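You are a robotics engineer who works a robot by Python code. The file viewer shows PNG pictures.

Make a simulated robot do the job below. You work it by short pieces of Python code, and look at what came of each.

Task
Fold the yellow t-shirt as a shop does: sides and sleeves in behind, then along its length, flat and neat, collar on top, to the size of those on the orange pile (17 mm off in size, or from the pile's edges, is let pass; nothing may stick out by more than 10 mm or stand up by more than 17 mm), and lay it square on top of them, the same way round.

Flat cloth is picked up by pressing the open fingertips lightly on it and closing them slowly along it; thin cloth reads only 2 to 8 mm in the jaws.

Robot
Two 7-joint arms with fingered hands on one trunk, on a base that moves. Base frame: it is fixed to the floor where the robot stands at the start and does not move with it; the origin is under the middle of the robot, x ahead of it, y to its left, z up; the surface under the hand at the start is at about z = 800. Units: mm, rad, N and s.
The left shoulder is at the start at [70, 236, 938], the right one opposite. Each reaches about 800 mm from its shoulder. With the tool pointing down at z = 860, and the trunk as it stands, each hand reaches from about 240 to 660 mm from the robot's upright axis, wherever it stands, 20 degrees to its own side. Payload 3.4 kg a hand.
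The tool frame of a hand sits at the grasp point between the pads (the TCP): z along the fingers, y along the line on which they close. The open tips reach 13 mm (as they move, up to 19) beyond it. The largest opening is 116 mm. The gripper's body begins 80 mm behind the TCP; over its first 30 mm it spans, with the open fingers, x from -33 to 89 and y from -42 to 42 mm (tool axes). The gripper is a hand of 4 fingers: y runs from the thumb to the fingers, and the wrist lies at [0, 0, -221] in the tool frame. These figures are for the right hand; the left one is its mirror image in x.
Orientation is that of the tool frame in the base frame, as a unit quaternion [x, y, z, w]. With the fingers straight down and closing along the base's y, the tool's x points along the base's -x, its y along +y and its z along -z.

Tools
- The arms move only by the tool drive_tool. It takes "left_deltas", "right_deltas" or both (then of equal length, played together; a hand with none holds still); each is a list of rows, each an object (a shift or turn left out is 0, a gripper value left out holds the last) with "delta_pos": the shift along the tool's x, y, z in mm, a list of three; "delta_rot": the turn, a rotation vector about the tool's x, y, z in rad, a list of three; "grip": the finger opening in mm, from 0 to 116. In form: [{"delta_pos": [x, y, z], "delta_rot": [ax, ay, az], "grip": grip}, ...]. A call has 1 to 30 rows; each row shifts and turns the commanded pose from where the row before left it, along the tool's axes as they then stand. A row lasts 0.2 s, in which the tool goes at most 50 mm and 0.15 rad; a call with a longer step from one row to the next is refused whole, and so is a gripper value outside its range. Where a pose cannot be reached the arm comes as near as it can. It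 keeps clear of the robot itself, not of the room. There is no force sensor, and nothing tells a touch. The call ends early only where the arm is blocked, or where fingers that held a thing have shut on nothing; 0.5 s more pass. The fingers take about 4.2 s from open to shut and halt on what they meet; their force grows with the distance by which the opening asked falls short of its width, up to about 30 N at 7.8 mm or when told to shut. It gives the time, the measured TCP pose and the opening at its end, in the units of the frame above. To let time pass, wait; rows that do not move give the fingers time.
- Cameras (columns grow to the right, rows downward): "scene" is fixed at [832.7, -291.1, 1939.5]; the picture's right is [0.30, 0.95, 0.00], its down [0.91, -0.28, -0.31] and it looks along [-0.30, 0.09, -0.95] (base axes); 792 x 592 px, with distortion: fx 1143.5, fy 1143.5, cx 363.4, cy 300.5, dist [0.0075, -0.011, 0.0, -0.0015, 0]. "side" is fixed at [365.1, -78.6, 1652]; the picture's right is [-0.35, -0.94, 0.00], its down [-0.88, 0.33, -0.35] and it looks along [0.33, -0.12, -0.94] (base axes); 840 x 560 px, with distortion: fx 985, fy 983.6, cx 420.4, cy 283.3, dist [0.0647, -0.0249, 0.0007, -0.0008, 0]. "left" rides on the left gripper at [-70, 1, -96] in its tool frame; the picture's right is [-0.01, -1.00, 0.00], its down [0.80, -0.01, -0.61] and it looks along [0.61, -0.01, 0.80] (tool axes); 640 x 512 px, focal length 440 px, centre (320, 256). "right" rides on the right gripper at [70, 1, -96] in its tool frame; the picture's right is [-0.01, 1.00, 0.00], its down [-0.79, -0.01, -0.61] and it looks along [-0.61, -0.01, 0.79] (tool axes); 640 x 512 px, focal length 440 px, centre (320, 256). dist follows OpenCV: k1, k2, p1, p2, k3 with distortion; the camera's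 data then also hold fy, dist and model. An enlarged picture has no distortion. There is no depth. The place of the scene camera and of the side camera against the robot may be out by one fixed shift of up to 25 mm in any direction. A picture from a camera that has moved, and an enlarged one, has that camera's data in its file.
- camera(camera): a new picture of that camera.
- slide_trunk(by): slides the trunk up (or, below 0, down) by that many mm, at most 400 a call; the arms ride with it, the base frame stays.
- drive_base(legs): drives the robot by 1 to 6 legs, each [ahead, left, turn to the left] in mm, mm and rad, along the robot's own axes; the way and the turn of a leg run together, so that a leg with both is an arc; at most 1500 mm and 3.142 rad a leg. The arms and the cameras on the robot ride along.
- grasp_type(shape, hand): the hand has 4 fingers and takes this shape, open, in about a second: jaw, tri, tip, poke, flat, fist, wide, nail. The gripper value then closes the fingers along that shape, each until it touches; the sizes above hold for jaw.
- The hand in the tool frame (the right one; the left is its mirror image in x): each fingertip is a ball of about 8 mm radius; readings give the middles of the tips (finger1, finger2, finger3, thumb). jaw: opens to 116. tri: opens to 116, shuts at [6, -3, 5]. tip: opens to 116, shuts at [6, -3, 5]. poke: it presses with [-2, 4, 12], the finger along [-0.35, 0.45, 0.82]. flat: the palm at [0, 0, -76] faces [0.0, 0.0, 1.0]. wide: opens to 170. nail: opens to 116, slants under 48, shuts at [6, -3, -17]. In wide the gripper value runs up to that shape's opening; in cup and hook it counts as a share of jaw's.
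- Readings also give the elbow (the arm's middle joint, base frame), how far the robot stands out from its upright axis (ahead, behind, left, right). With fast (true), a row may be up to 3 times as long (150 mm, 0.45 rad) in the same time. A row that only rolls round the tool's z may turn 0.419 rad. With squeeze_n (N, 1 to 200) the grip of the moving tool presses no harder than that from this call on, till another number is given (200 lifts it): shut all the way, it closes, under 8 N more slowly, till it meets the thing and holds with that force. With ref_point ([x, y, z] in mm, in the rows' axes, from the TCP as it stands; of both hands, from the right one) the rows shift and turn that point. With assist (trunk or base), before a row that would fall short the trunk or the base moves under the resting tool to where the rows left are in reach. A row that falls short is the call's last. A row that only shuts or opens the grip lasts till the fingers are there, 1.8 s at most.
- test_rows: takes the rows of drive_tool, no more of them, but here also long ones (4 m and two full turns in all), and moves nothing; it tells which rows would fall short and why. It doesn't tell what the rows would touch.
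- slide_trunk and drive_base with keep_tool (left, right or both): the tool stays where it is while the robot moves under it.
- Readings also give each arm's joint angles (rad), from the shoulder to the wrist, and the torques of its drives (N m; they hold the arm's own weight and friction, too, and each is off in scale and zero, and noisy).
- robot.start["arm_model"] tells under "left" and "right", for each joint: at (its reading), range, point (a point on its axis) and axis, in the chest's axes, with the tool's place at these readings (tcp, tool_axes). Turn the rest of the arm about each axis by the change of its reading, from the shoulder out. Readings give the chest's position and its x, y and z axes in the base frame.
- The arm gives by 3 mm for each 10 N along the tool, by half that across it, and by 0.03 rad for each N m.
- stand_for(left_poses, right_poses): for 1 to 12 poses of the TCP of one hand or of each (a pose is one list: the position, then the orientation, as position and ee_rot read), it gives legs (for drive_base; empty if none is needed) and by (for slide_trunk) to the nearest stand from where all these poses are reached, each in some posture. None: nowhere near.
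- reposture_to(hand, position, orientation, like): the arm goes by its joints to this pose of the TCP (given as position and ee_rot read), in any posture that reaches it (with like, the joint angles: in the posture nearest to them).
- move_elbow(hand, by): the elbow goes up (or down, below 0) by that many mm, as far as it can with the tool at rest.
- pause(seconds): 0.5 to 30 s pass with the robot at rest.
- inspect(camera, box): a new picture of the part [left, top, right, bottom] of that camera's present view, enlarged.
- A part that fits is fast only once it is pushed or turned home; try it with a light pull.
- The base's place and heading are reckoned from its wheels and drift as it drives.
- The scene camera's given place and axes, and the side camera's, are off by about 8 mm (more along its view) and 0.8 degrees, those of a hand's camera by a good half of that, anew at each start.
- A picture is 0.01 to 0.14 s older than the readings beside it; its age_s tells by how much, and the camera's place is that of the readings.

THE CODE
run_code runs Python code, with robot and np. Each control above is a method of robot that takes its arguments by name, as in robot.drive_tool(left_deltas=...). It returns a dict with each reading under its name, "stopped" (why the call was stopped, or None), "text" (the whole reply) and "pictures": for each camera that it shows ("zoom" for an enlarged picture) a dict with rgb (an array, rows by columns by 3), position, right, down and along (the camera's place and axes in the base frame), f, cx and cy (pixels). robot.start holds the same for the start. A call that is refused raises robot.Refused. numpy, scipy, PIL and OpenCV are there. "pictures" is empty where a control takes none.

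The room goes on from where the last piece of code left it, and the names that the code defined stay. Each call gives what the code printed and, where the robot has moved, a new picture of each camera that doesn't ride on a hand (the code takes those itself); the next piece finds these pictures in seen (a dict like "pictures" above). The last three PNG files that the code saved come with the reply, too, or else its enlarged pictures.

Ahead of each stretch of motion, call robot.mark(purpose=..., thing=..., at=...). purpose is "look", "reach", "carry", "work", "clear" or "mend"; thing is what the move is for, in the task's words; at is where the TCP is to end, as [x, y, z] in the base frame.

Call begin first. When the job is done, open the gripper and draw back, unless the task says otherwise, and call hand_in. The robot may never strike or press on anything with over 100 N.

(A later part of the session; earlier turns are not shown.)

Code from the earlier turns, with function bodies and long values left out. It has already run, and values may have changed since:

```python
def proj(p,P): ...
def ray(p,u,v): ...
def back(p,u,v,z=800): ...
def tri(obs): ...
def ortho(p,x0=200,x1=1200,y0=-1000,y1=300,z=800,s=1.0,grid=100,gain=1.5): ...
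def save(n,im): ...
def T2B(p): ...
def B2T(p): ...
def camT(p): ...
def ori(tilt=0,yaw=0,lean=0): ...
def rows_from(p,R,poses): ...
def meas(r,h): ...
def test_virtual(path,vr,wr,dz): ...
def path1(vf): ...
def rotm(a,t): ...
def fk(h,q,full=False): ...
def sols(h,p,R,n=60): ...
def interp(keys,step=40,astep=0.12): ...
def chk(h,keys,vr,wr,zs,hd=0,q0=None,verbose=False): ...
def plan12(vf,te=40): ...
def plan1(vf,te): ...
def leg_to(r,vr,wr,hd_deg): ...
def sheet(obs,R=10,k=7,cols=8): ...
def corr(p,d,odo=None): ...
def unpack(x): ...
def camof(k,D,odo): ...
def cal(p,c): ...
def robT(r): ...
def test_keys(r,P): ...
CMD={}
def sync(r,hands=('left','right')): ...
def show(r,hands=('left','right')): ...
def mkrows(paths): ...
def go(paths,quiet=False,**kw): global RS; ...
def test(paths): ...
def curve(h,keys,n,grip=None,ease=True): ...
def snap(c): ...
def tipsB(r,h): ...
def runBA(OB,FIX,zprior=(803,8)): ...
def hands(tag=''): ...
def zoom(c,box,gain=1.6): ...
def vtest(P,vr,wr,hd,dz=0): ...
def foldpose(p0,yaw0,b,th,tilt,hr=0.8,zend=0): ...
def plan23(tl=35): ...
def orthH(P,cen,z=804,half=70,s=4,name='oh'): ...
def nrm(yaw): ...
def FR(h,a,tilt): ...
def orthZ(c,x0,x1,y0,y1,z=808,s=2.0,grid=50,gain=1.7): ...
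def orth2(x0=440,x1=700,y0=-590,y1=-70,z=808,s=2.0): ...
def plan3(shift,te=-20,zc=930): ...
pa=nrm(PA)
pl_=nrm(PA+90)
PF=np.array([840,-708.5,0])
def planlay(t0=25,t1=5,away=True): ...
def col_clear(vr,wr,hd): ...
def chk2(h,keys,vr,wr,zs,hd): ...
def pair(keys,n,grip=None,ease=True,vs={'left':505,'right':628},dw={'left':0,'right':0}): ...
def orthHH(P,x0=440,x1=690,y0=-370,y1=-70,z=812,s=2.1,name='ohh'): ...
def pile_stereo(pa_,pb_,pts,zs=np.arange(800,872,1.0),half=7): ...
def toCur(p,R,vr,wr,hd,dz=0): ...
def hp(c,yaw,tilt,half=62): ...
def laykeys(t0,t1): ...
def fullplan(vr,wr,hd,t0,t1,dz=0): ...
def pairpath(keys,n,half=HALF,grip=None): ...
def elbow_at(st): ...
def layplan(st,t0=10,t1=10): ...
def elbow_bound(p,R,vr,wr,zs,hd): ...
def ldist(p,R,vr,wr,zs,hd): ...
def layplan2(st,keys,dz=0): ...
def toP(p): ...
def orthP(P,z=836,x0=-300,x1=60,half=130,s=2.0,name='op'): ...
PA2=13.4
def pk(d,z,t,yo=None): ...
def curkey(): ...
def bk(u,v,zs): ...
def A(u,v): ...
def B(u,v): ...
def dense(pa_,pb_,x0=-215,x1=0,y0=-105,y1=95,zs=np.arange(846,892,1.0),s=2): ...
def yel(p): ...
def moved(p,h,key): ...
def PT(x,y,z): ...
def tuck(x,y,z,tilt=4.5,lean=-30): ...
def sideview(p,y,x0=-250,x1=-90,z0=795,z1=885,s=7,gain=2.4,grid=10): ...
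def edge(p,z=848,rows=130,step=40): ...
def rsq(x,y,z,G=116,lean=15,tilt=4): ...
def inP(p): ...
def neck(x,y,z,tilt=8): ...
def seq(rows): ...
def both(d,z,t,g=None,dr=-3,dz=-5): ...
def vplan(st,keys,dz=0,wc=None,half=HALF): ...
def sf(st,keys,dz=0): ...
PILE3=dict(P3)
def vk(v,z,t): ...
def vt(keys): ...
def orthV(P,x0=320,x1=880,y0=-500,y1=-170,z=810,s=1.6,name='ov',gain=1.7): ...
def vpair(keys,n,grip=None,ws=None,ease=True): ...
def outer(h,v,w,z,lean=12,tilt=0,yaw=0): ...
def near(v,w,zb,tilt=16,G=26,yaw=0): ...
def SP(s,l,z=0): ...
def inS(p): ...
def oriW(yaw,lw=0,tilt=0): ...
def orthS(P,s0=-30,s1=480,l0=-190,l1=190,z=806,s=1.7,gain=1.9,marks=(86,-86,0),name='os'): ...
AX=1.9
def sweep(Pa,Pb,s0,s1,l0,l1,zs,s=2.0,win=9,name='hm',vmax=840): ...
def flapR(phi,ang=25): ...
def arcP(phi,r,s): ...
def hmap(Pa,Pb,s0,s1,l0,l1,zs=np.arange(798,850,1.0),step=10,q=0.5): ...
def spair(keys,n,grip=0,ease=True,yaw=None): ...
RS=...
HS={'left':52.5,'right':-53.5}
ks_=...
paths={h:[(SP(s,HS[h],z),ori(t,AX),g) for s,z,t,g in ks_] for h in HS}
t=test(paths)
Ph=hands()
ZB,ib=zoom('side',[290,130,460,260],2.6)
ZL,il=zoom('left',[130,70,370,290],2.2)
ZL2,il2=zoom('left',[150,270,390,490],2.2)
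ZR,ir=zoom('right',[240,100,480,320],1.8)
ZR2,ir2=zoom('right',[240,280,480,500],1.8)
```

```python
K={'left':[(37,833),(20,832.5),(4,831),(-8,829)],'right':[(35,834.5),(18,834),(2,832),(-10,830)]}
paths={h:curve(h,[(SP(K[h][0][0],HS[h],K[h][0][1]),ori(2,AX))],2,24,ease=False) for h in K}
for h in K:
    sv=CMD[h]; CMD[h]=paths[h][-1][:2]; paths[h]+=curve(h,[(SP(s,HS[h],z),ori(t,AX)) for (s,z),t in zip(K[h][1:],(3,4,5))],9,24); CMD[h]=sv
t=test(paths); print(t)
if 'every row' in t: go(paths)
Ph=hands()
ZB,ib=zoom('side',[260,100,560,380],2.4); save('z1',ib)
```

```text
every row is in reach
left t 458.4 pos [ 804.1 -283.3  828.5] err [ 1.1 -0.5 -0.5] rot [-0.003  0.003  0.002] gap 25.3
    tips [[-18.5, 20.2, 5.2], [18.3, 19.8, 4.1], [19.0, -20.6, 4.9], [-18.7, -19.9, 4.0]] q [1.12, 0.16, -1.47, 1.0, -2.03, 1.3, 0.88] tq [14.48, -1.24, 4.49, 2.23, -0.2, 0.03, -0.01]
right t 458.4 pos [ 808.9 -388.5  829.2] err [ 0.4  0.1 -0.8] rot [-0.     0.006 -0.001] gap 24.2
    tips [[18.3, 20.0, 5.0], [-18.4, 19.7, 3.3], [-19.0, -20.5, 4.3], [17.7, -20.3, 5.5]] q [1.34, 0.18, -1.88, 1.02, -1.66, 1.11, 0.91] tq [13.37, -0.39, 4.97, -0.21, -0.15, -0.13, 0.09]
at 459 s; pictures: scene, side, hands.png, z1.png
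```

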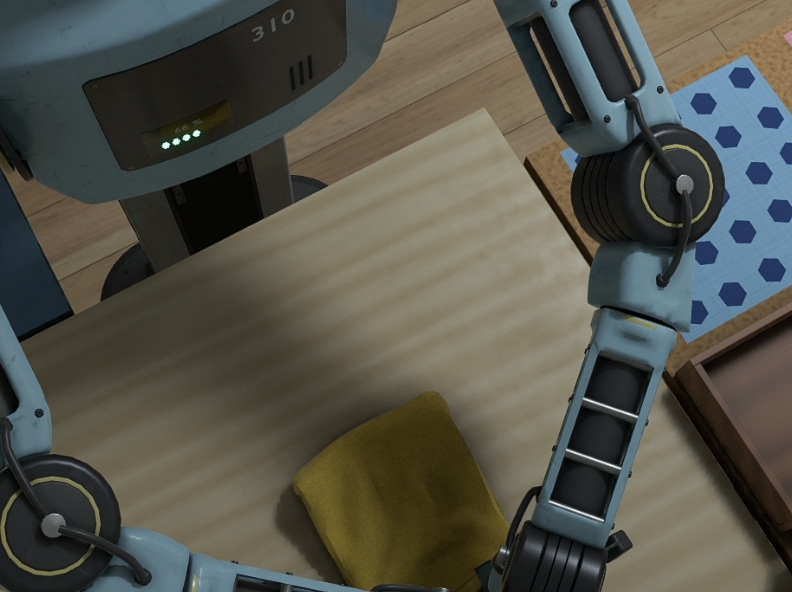

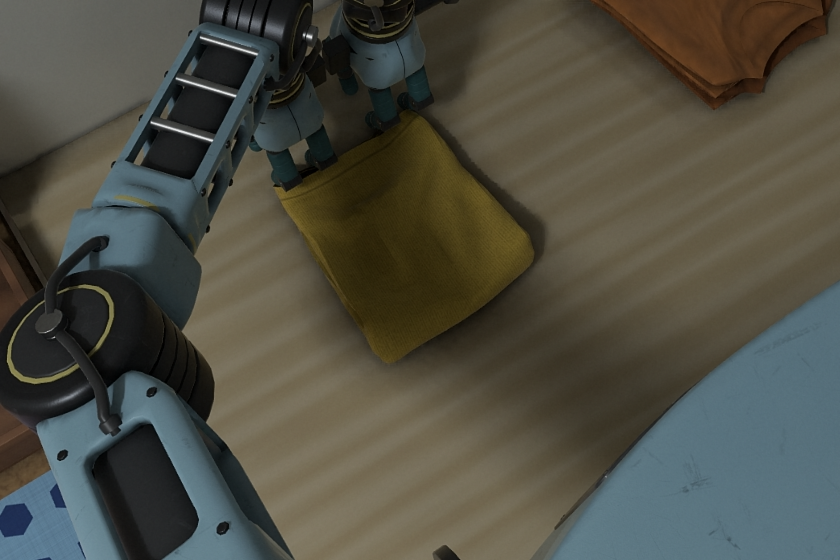

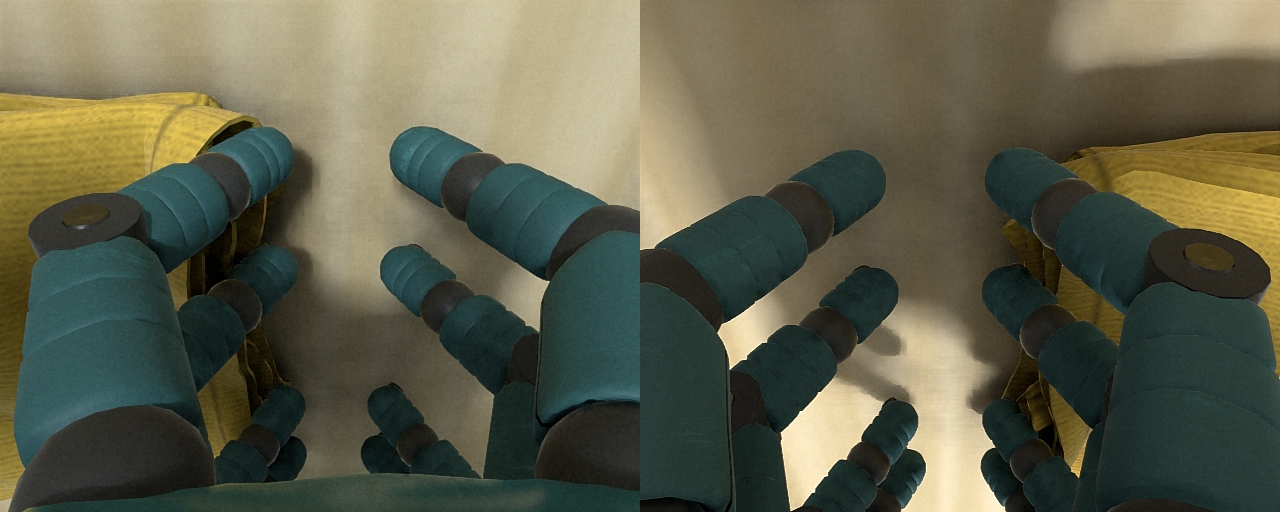

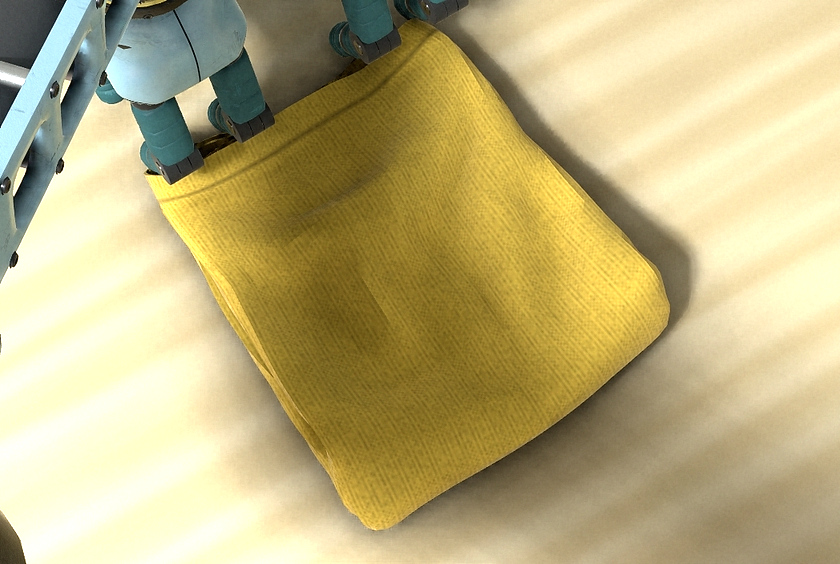

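```python
HS={'left':54,'right':-54}
robot.mark(purpose='reach',thing='folded yellow t-shirt, both ends of the length fold',at=T2B(SP(222,54,885)).tolist())
paths=spair([(-11,0,858,4),(30,0,890,2),(150,0,898,0),(235,0,890,0)],16,grip=24)
t=test(paths); print(t)
if 'every row' in t: go(paths)
Ph=hands()
Ps=[snap('side'),snap('scene')]; orthS(Ps,s1=300,s=2.0,l0=-150,l1=150,z=815)
orthS([Ph['left'],Ph['right']],s0=20,s1=280,l0=-120,l1=120,z=820,s=2.5,gain=1.7,name='os2')
```

```text
every row is in reach
left t 462.8 pos [ 561. -289.  890.] err [0.9 0.3 0. ] rot [-0.003  0.     0.002] gap 25.3
    tips [[-18.5, 20.2, 5.2], [18.3, 19.8, 4.1], [19.0, -20.6, 4.9], [-18.7, -19.9, 4.0]] q [1.03, 0.53, -1.54, 2.13, -2.1, 1.61, 1.59] tq [9.9, -0.75, 5.35, 2.55, 0.02, 0.11, -0.09]
right t 462.8 pos [ 564.1 -397.5  889.9] err [ 0.4 -0.2 -0.1] rot [ 0.001  0.006 -0.001] gap 24.2
    tips [[18.3, 20.0, 5.0], [-18.4, 19.7, 3.3], [-19.0, -20.5, 4.3], [17.7, -20.3, 5.5]] q [1.53, 0.52, -1.99, 2.17, -1.86, 1.23, 1.7] tq [8.68, -0.75, 5.2, 1.06, -0.15, -0.08, 0.12]
at 463 s; pictures: scene, side, hands.png, os.png, os2.png
```

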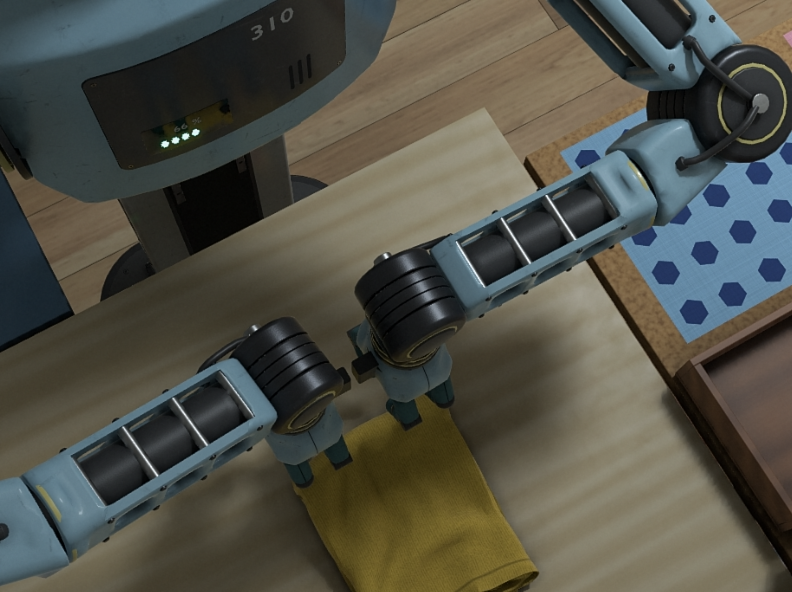

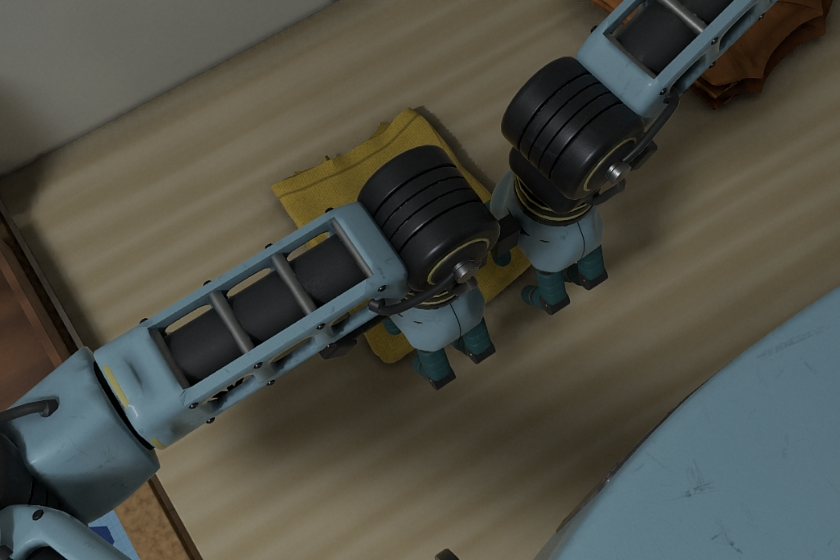

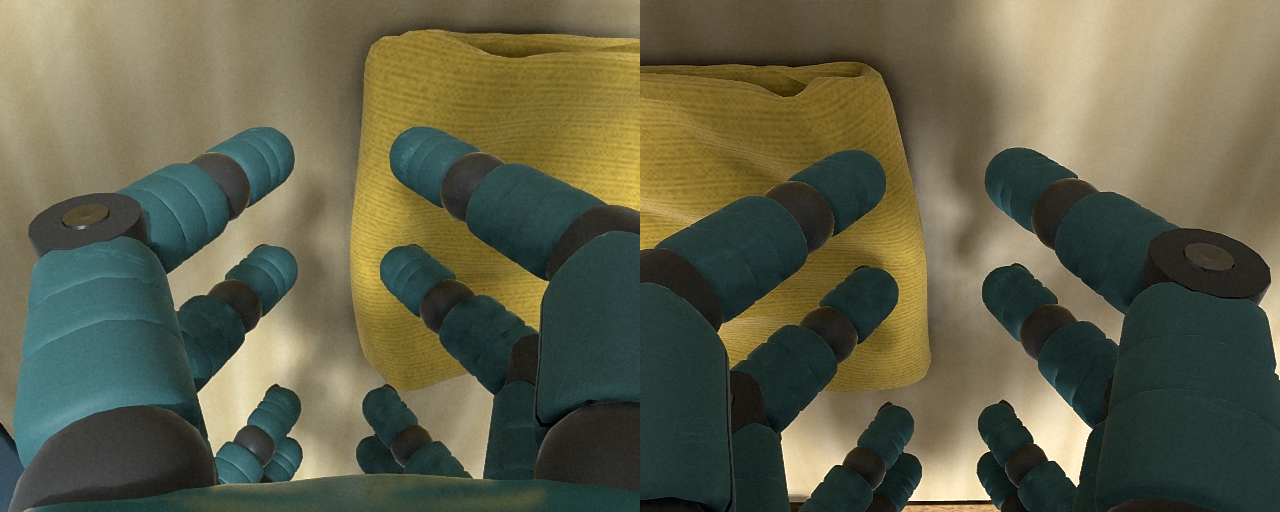

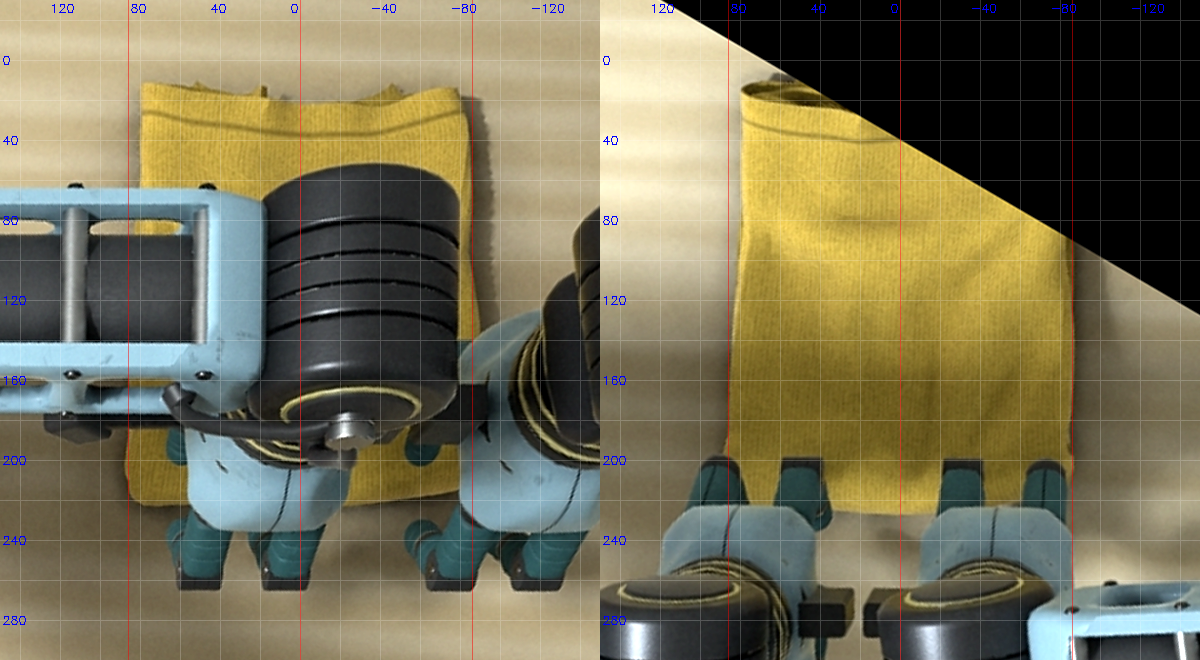

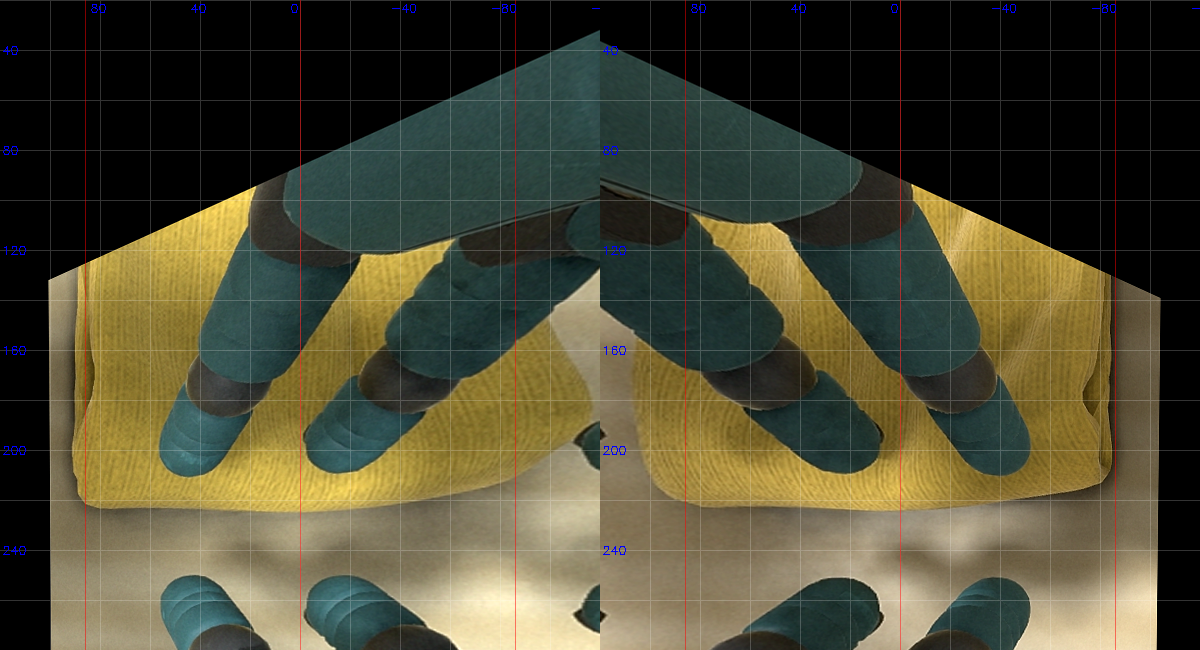

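```python
HALF=57.0; HS={'left':1.5+HALF,'right':1.5-HALF}
robot.mark(purpose='reach',thing='folded yellow t-shirt, both ends of the length fold',at=T2B(SP(213,HS['left'],824)).tolist())
paths=spair([(217,0,866,0),(214,0,845,0),(213,0,824.5,0)],10,grip=24)
t=test(paths); print(t)
if 'every row' in t: go(paths)
Ph=hands()
Ps=[snap('side'),snap('scene')]; orthS(Ps,s1=300,s=2.0,l0=-150,l1=150,z=815)
```

```text
every row is in reach
left t 465.2 pos [ 582.6 -284.4  825. ] err [ 0.7 -0.3  0.5] rot [-0.003  0.     0.002] gap 25.3
    tips [[-18.5, 20.2, 5.2], [18.3, 19.8, 4.1], [18.8, -19.9, 4.3], [-18.7, -19.9, 4.0]] q [0.95, 0.52, -1.6, 1.94, -2.2, 1.46, 1.48] tq [8.87, -0.58, 4.11, 2.82, -0.09, 0.07, 0.0]
right t 465.2 pos [ 585.9 -397.7  824.7] err [0.3 0.4 0.2] rot [ 0.001  0.006 -0.001] gap 24.2
    tips [[18.3, 20.0, 5.0], [-18.4, 19.7, 3.3], [-19.0, -20.5, 4.3], [17.7, -20.3, 5.5]] q [1.4, 0.46, -2.05, 1.96, -1.96, 1.13, 1.62] tq [9.0, 0.15, 4.9, 1.36, -0.09, -0.04, 0.11]
at 466 s; pictures: scene, side, hands.png, os.png
```

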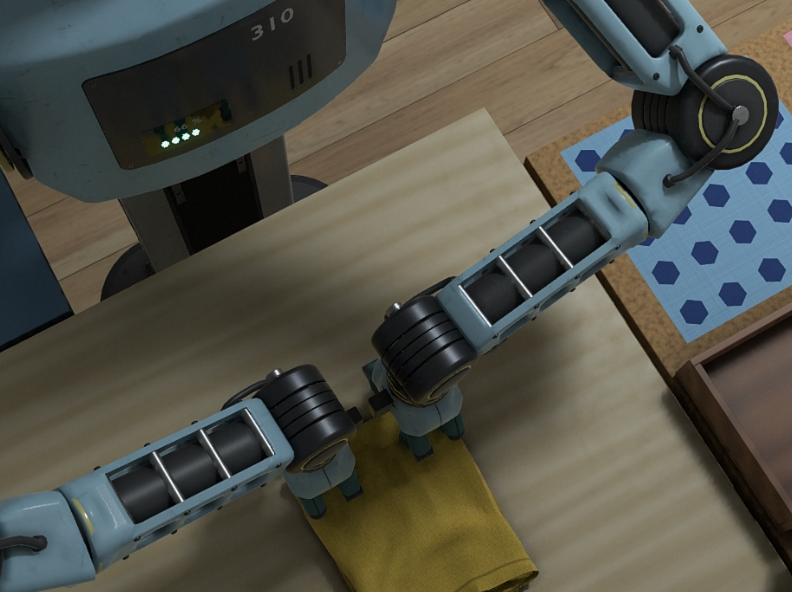

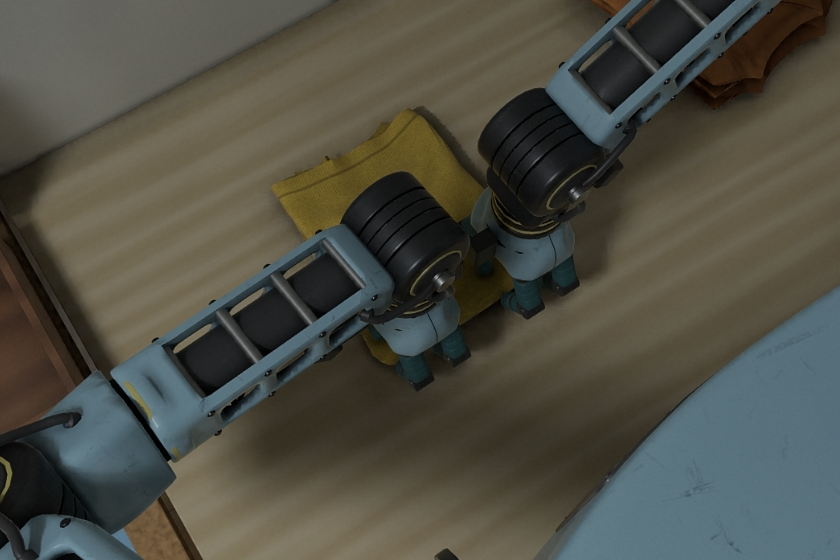

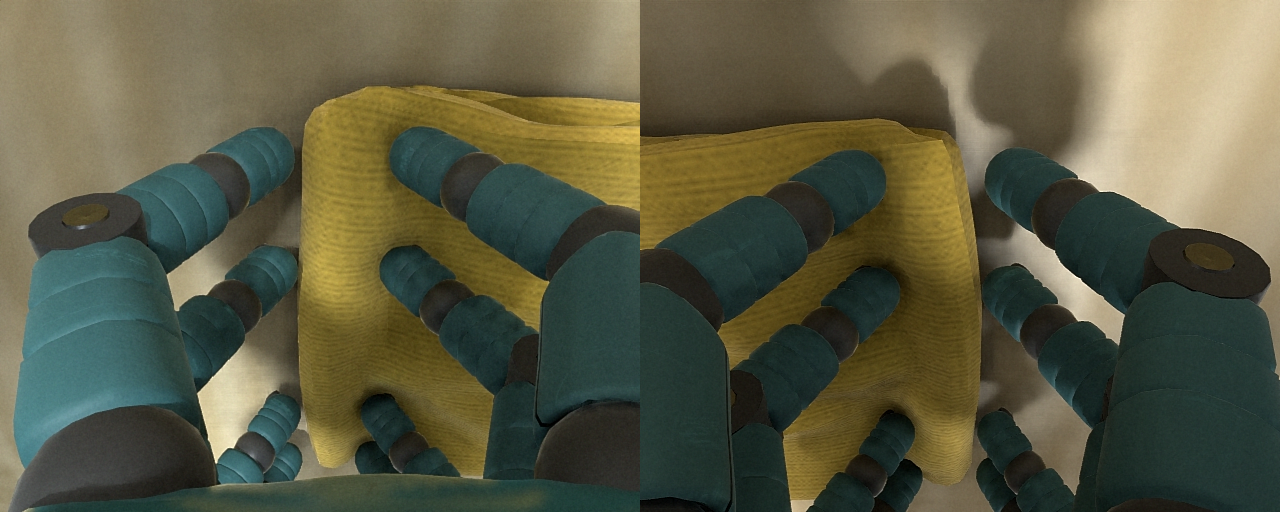

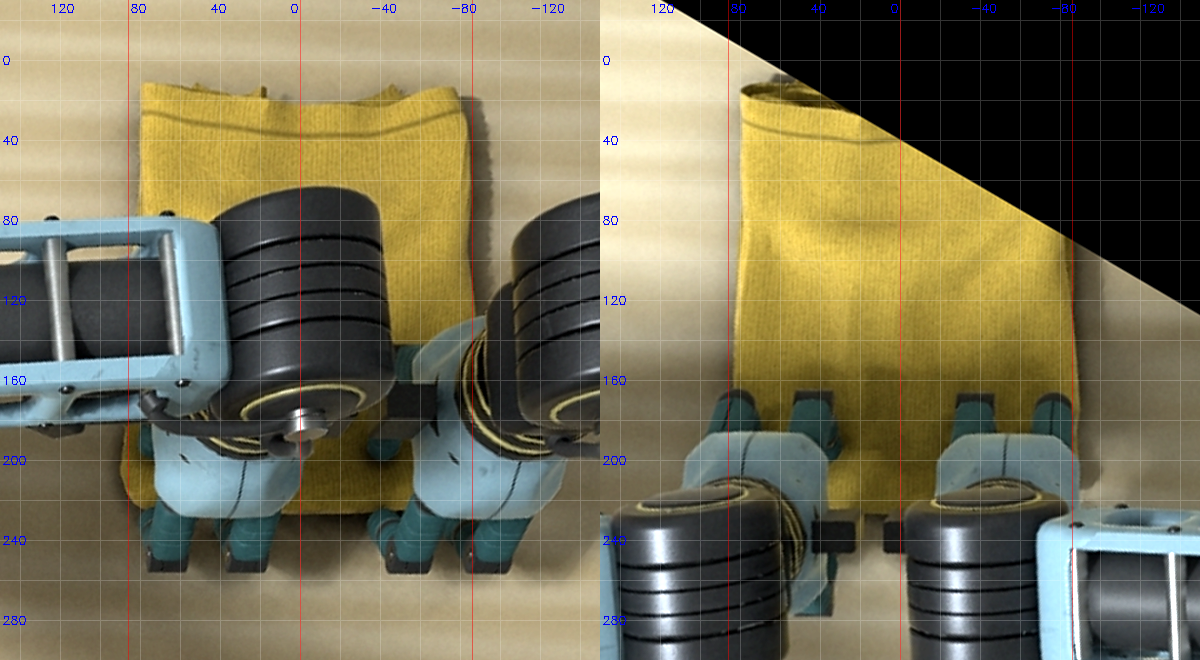

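```python
robot.mark(purpose='carry',thing='folded yellow t-shirt',at=T2B(SP(190,HS['left'],875)).tolist())
paths={h:[(SP(s,HS[h],z),ori(t,AX),g) for s,z,t,g in ((212.5,823,2,24),(211,822,4,0),(209,821.5,4,0),(207,821.5,4,0),(206,821.5,4,0),(205.5,821.5,4,0),(205.5,821.5,4,0),(205.5,821.5,4,0),(205.5,821.5,4,0))] for h in HS}
go(paths)
Ph=hands('a')
go({h:[(SP(s,HS[h],z),ori(t,AX),0) for s,z,t in ((205.5,825,4),(204,833,4),(202,845,3),(198,859,2),(193,874,2))] for h in HS})
Ph=hands()
save('z1',np.hstack([zoom('left',[170,30,470,370],1.7)[1],zoom('right',[170,50,470,390],1.7)[1]]))
```

```text
left t 467.8 pos [ 589.7 -284.1  823.4] err [ 0.3 -0.3  1.9] rot [-0.006 -0.001  0.   ] gap 0.0
    tips [[-18.1, 9.3, 6.2], [18.7, 10.2, 4.5], [19.1, -9.9, 6.6], [-17.8, -8.6, 4.9]] q [0.95, 0.52, -1.62, 1.96, -2.28, 1.44, 1.51] tq [8.5, -0.77, 3.96, 2.78, -0.04, 0.02, -0.02]
right t 467.8 pos [ 593.2 -397.3  822.8] err [0.  0.5 1.3] rot [ 0.002  0.003 -0.002] gap 0.0
    tips [[19.5, 10.5, 6.4], [-18.9, 9.8, 5.5], [-18.4, -7.3, 5.3], [18.8, -5.2, 5.5]] q [1.4, 0.45, -2.08, 1.98, -2.05, 1.12, 1.69] tq [8.13, 0.49, 3.82, 0.41, -0.22, 0.0, 0.06]
left t 470.5 pos [ 602.3 -283.2  874. ] err [0.4 0.3 0. ] rot [0.001 0.001 0.   ] gap 0.0
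    tips [[-18.1, 9.3, 6.2], [18.7, 10.2, 4.5], [19.1, -9.9, 6.6], [-17.8, -8.6, 4.9]] q [1.03, 0.53, -1.53, 2.0, -2.13, 1.55, 1.48] tq [10.97, -0.4, 5.66, 2.67, -0.02, 0.27, -0.09]
right t 470.5 pos [ 605.8 -397.6  873.6] err [ 0.1 -0.2 -0.4] rot [ 0.003  0.002 -0.002] gap 0.0
    tips [[19.5, 10.5, 6.4], [-18.9, 9.8, 5.5], [-18.4, -7.3, 5.3], [18.8, -5.2, 5.5]] q [1.5, 0.5, -1.99, 2.03, -1.88, 1.2, 1.6] tq [9.91, -0.38, 5.67, 0.38, -0.02, 0.02, 0.04]
at 471 s; pictures: scene, side, handsa.png, hands.png, z1.png
```

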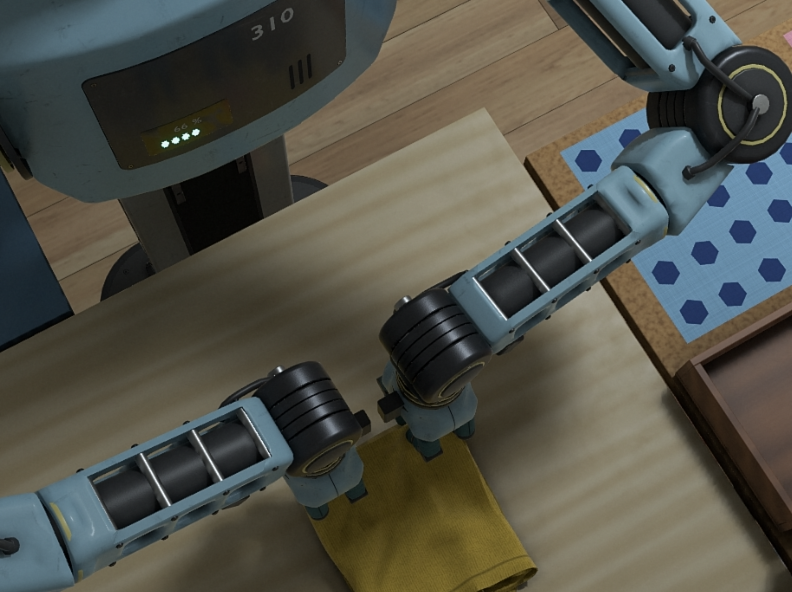

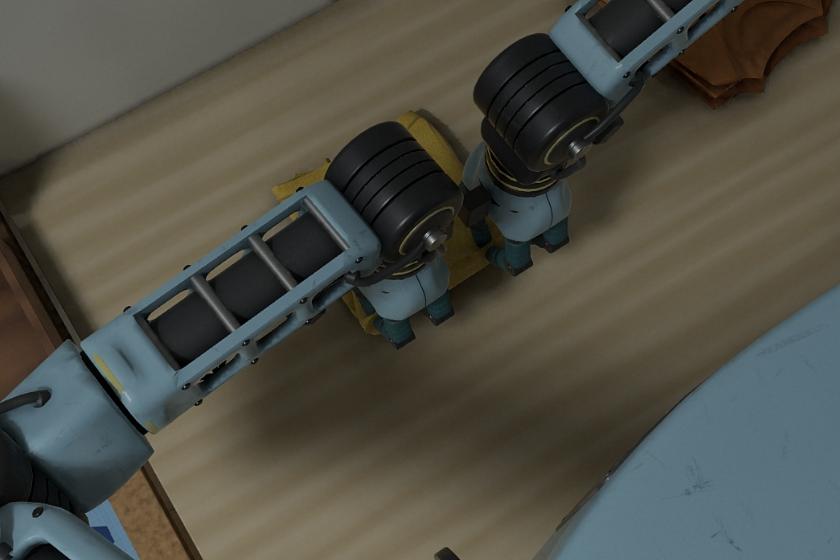

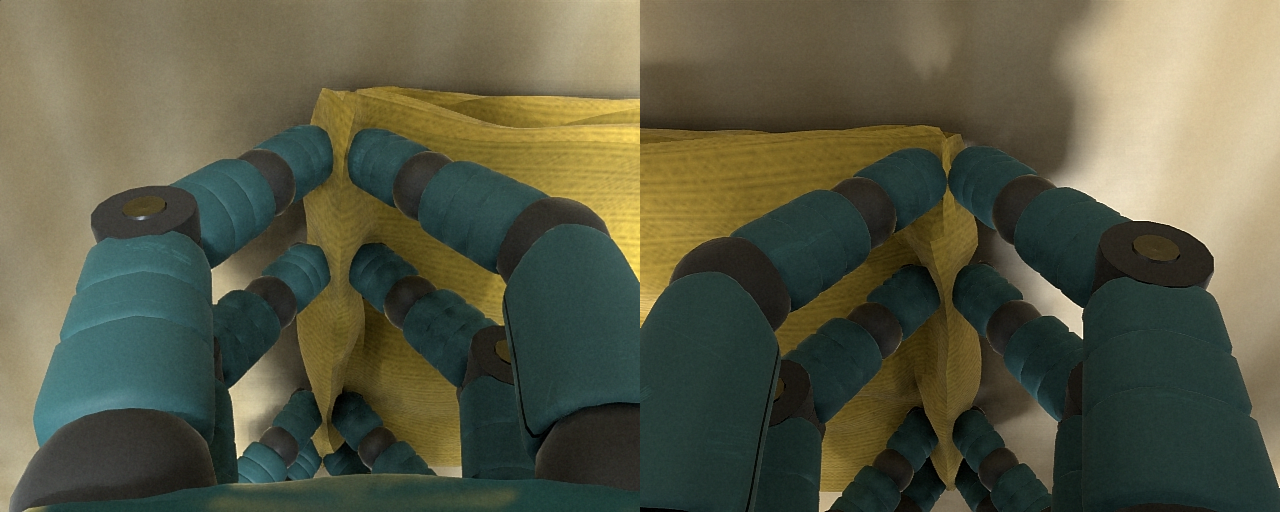

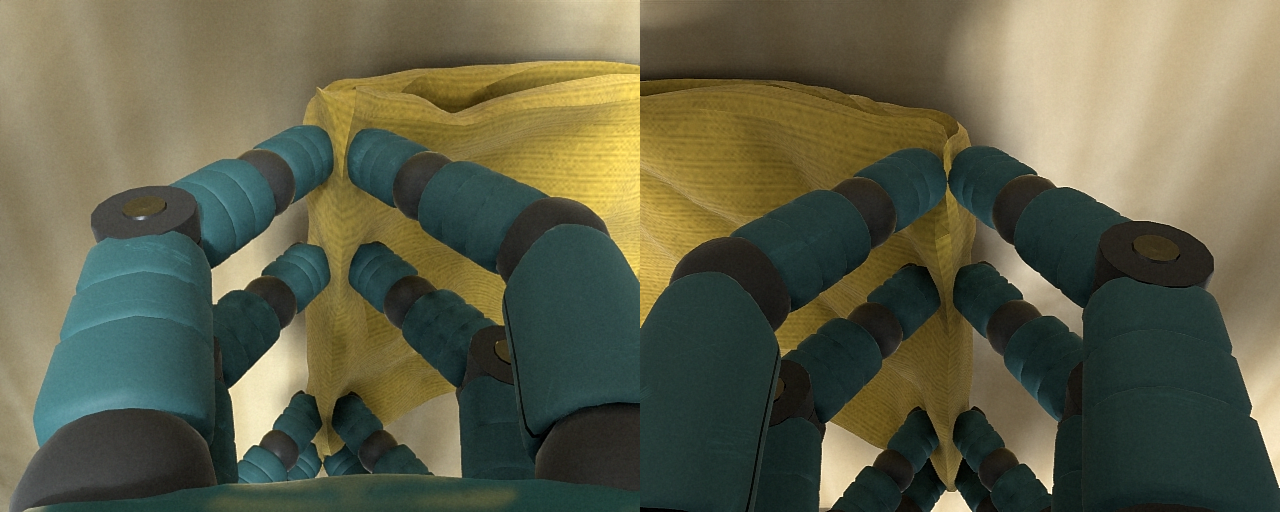

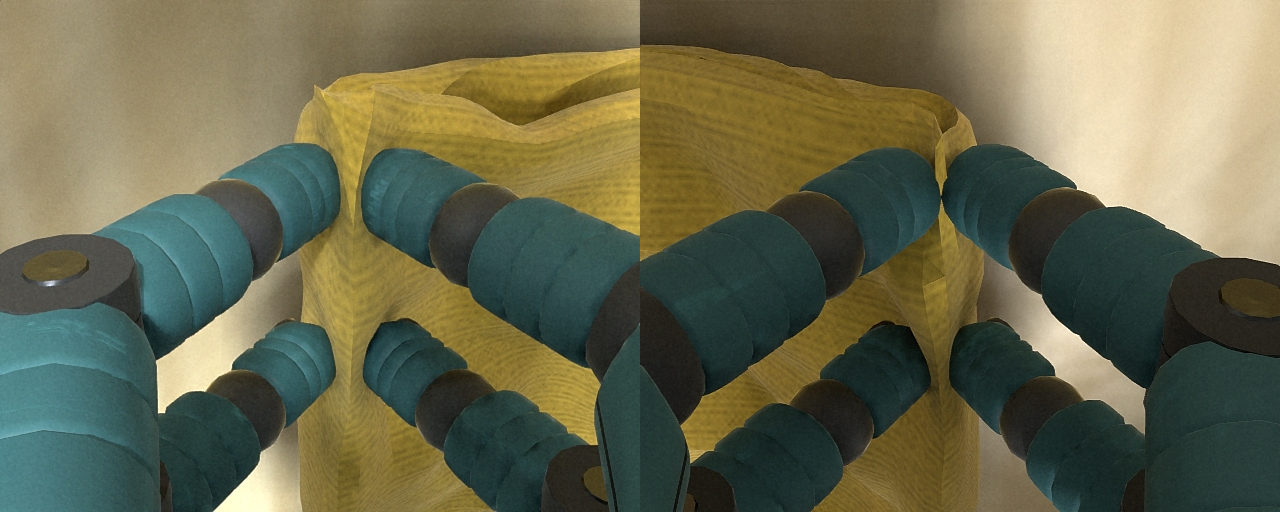

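```python
print(type(PILE3), PILE3.keys() if isinstance(PILE3,dict) else len(PILE3))
try:
    orthP([PILE3['left'],PILE3['right']],z=838,x0=-280,x1=40,half=130,s=2.2)
except Exception as e: print(e)
zh,im=zoom('side',[600,0,840,160],2.2); save('zb',im)
ST=(307.7,-360.3,-30.1); YO=-5
kc=hp(*pk(-268,1097,4),HALF); kc={h:toCur(*kc[h],*ST) for h in kc}
cc=(kc['left'][0]+kc['right'][0])/2; yc=PA2-ST[2]+robT(RS)[3]; print(cc,yc,curkey())
k0=curkey()
lift=pairpath([k0,([660,-340,945],2,2),([708,-345,1010],4,2),([716,-400,1068],14,3),(cc,yc,4)],26,half=HALF,grip=0)
print(test(lift))
print(leg_to(RS,*ST))
```

```text
<class 'dict'> dict_keys(['left', 'right', 'zs'])
[ 701.424 -552.418 1097.   ] 44.83639552411359 (array([ 603.776, -340.444,  874.   ]), np.float64(1.8999999999999915), np.float64(1.999999999999765))
every row is in reach
[58.64370442366102, -5.04268238247369, -0.5486686068549906]
at 471 s; pictures: scene, side, op.png, zb.png
```

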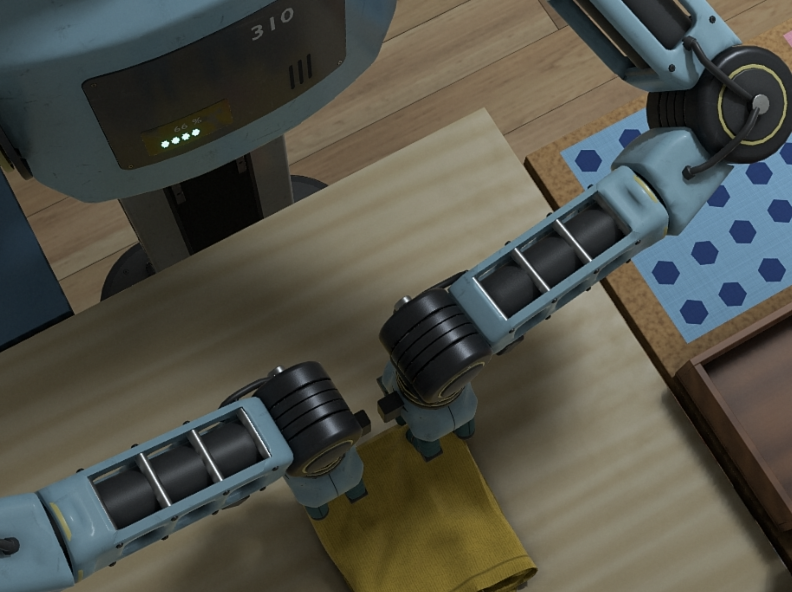

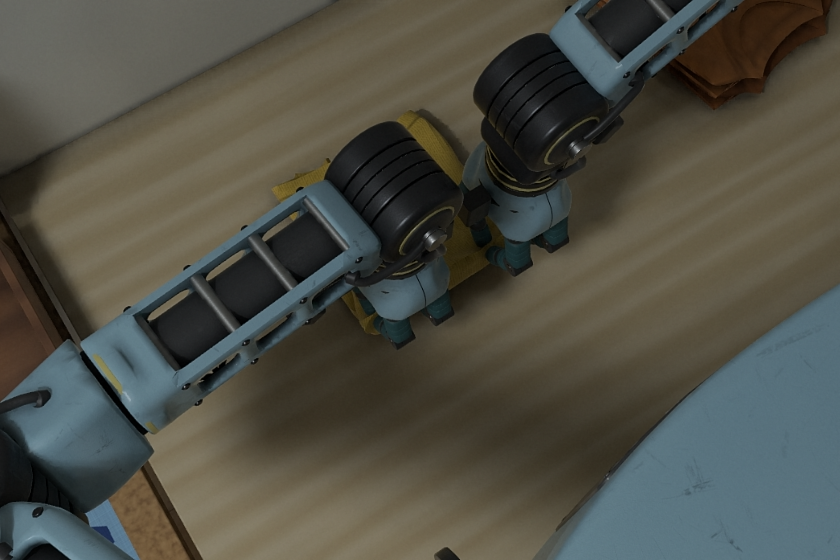

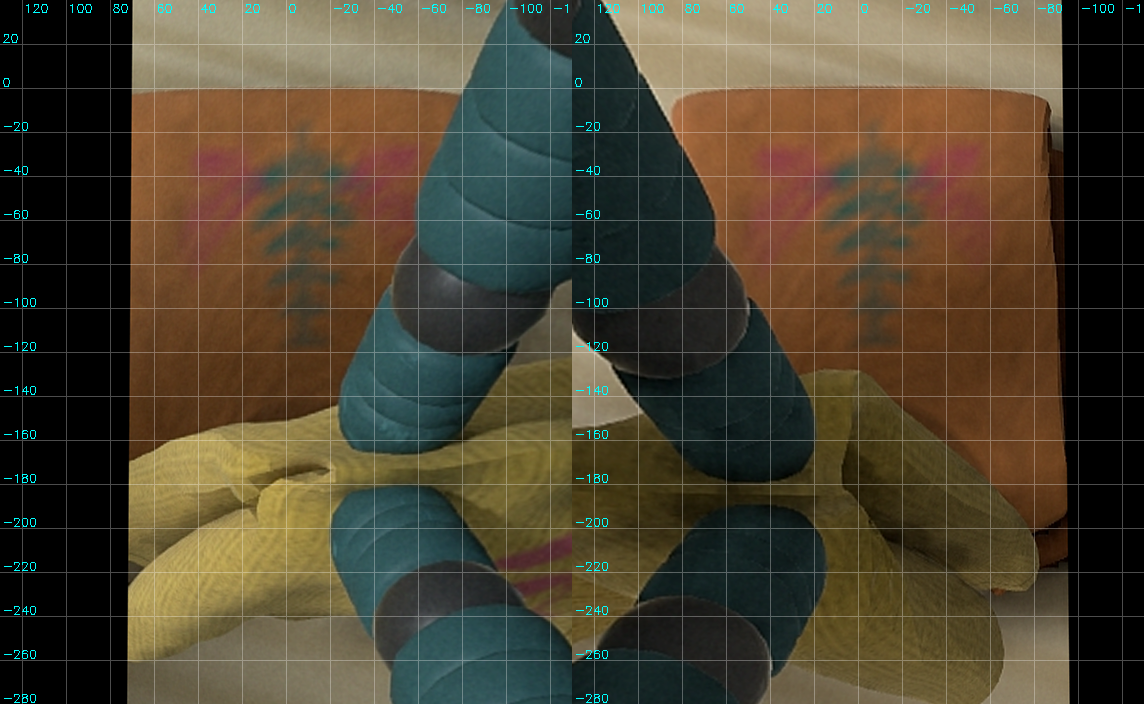

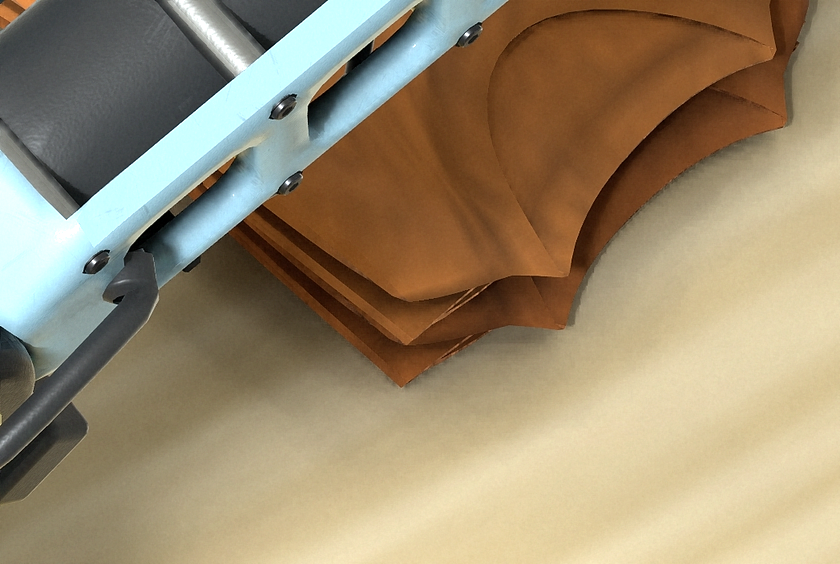

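```python
PA2=14.0; YO=-4.5
kc=hp(*pk(-268,1097,4),HALF); kc={h:toCur(*kc[h],*ST) for h in kc}
cc=(kc['left'][0]+kc['right'][0])/2; yc=PA2-ST[2]+robT(RS)[3]
lift=pairpath([curkey(),([660,-340,945],2,2),([708,-345,1010],4,2),([716,-400,1068],14,3),(cc,yc,4)],26,half=HALF,grip=0)
robot.mark(purpose='carry',thing='folded yellow t-shirt to the orange pile',at=T2B(hp(*pk(-43,890,19),HALF)['left'][0]).tolist())
go(lift)
print('right elbow now',B2T(RS['right_elbow']).round(0),'at the pile stand',elbow_at(ST).round(0),RS['stands out'])
Ph=hands()
```

```text
left t 477.1 pos [ 661.2 -509.8 1097.5] err [0.7 2.3 0.5] rot [ 0.005  0.002 -0.011] gap 0.0
    tips [[-18.1, 9.3, 6.2], [18.7, 10.2, 4.5], [18.6, -9.1, 6.3], [-17.9, -6.9, 4.1]] q [1.72, -0.39, -1.46, 0.99, -1.55, 1.73, 2.14] tq [11.93, 0.8, 5.29, -0.33, -0.15, 0.24, 0.03]
right t 477.1 pos [ 741.6 -592.4 1096. ] err [-0.1 -0.3 -1. ] rot [0.001 0.003 0.001] gap 0.0
    tips [[19.5, 10.5, 6.4], [-18.9, 9.8, 5.5], [-18.4, -7.3, 5.3], [18.8, -5.2, 5.5]] q [1.84, 1.04, -1.67, 1.79, -1.41, 1.6, -0.02] tq [10.03, -1.94, 6.58, -0.72, -0.17, -0.14, 0.03]
right elbow now [ 493. -793. 1284.] at the pile stand [ 277. -872. 1284.] [550.0, 260.0, 300.0, 530.0]
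at 478 s; pictures: scene, side, hands.png
```

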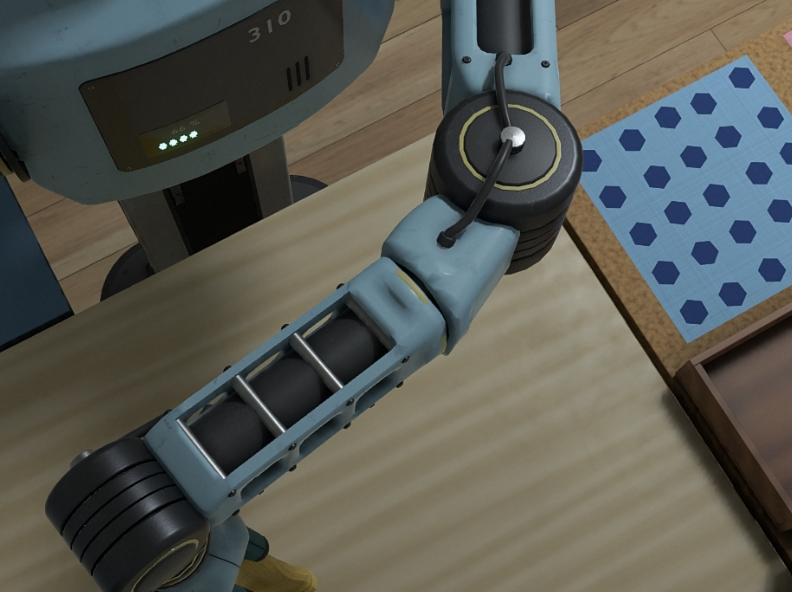

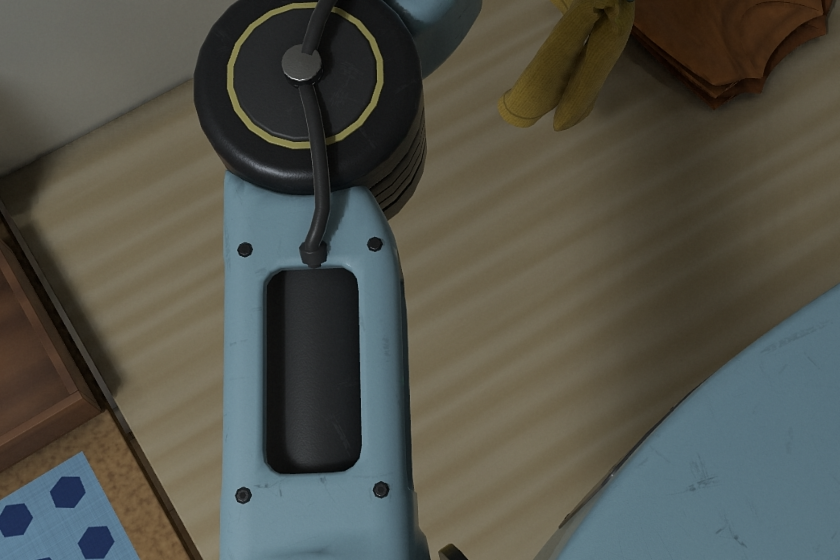

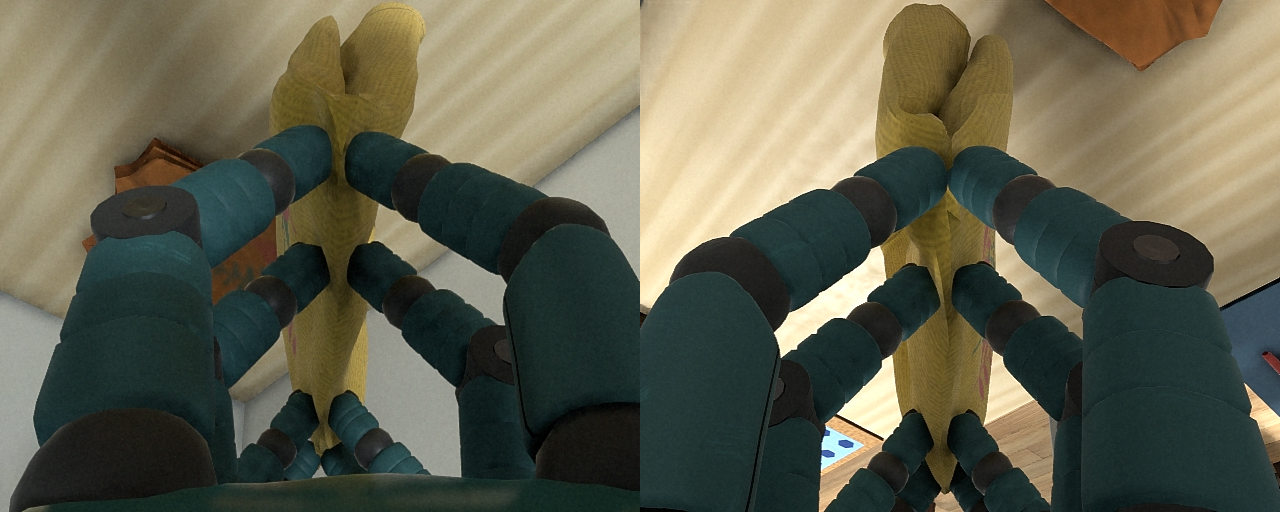

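```python
RS=robot.move_elbow(hand='right',by=140); print(RS['stopped'],'elbow at stand',elbow_at(ST).round(0)); show(RS)
if elbow_at(ST)[1]>-862:
    leg=leg_to(RS,*ST)
    RS=robot.drive_base(legs=[leg]); print(RS['stopped'],robT(RS)); sync(RS); show(RS); print(B2T(RS['right_elbow']))
Ph=hands()
orthP([Ph['left'],Ph['right']],z=838,x0=-300,x1=40,half=130,s=2.2)
zh,im=zoom('side',[600,0,840,160],2.2); save('zb',im)
c,y,t=curkey(); d=c-PF; print('hands in pile frame',d@pa,d@pl_,c[2],y,t)
```

```text
None elbow at stand [ 281. -831. 1391.]
left t 479.2 pos [ 661.  -509.2 1097.7] err [0.5 2.9 0.7] rot [ 0.005  0.002 -0.011] gap 0.0
    tips [[-18.1, 9.3, 6.2], [18.7, 10.2, 4.5], [18.6, -9.1, 6.3], [-17.9, -6.9, 4.1]] q [1.71, -0.4, -1.46, 0.99, -1.55, 1.73, 2.14] tq [11.3, 0.21, 4.62, -0.97, -0.18, 0.13, 0.1]
right t 479.2 pos [ 741.9 -592.2 1096.9] err [ 0.2 -0.2 -0.1] rot [0.001 0.003 0.001] gap 0.0
    tips [[19.5, 10.5, 6.4], [-18.9, 9.8, 5.5], [-18.4, -7.3, 5.3], [18.8, -5.2, 5.5]] q [2.49, 0.8, -2.53, 1.78, -1.0, 1.22, -0.17] tq [9.87, -4.41, 5.36, -3.21, -0.13, -0.26, -0.03]
None (np.float64(308.60811994694654), np.float64(-361.3371947403299), 1244.3, np.float64(-31.150311459804087))
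left t 481.9 pos [ 560.9 -722.2 1097.3] err [0. 0. 0.] rot [0. 0. 0.] gap 0.0
    tips [[-18.1, 9.3, 6.2], [18.7, 10.2, 4.5], [18.6, -9.1, 6.3], [-18.8, -7.6, 4.2]] q [1.71, -0.4, -1.46, 0.99, -1.55, 1.73, 2.15] tq [12.42, 0.89, 5.1, -0.39, -0.14, 0.2, -0.04]
right t 481.9 pos [ 584.6 -835.4 1096.3] err [0. 0. 0.] rot [0. 0. 0.] gap 0.0
    tips [[19.5, 10.5, 6.4], [-18.9, 9.8, 5.5], [-18.4, -7.3, 5.3], [18.8, -5.2, 5.5]] q [2.49, 0.8, -2.52, 1.79, -1.0, 1.22, -0.17] tq [10.07, -4.18, 5.53, -2.79, -0.13, -0.19, 0.14]
[ 272.419 -830.088 1391.   ]
hands in pile frame -276.24760289505093 -7.402155326959203 1096.8 11.783196196657329 4.1092631176659715
at 483 s; pictures: scene, side, hands.png, op.png, zb.png
```

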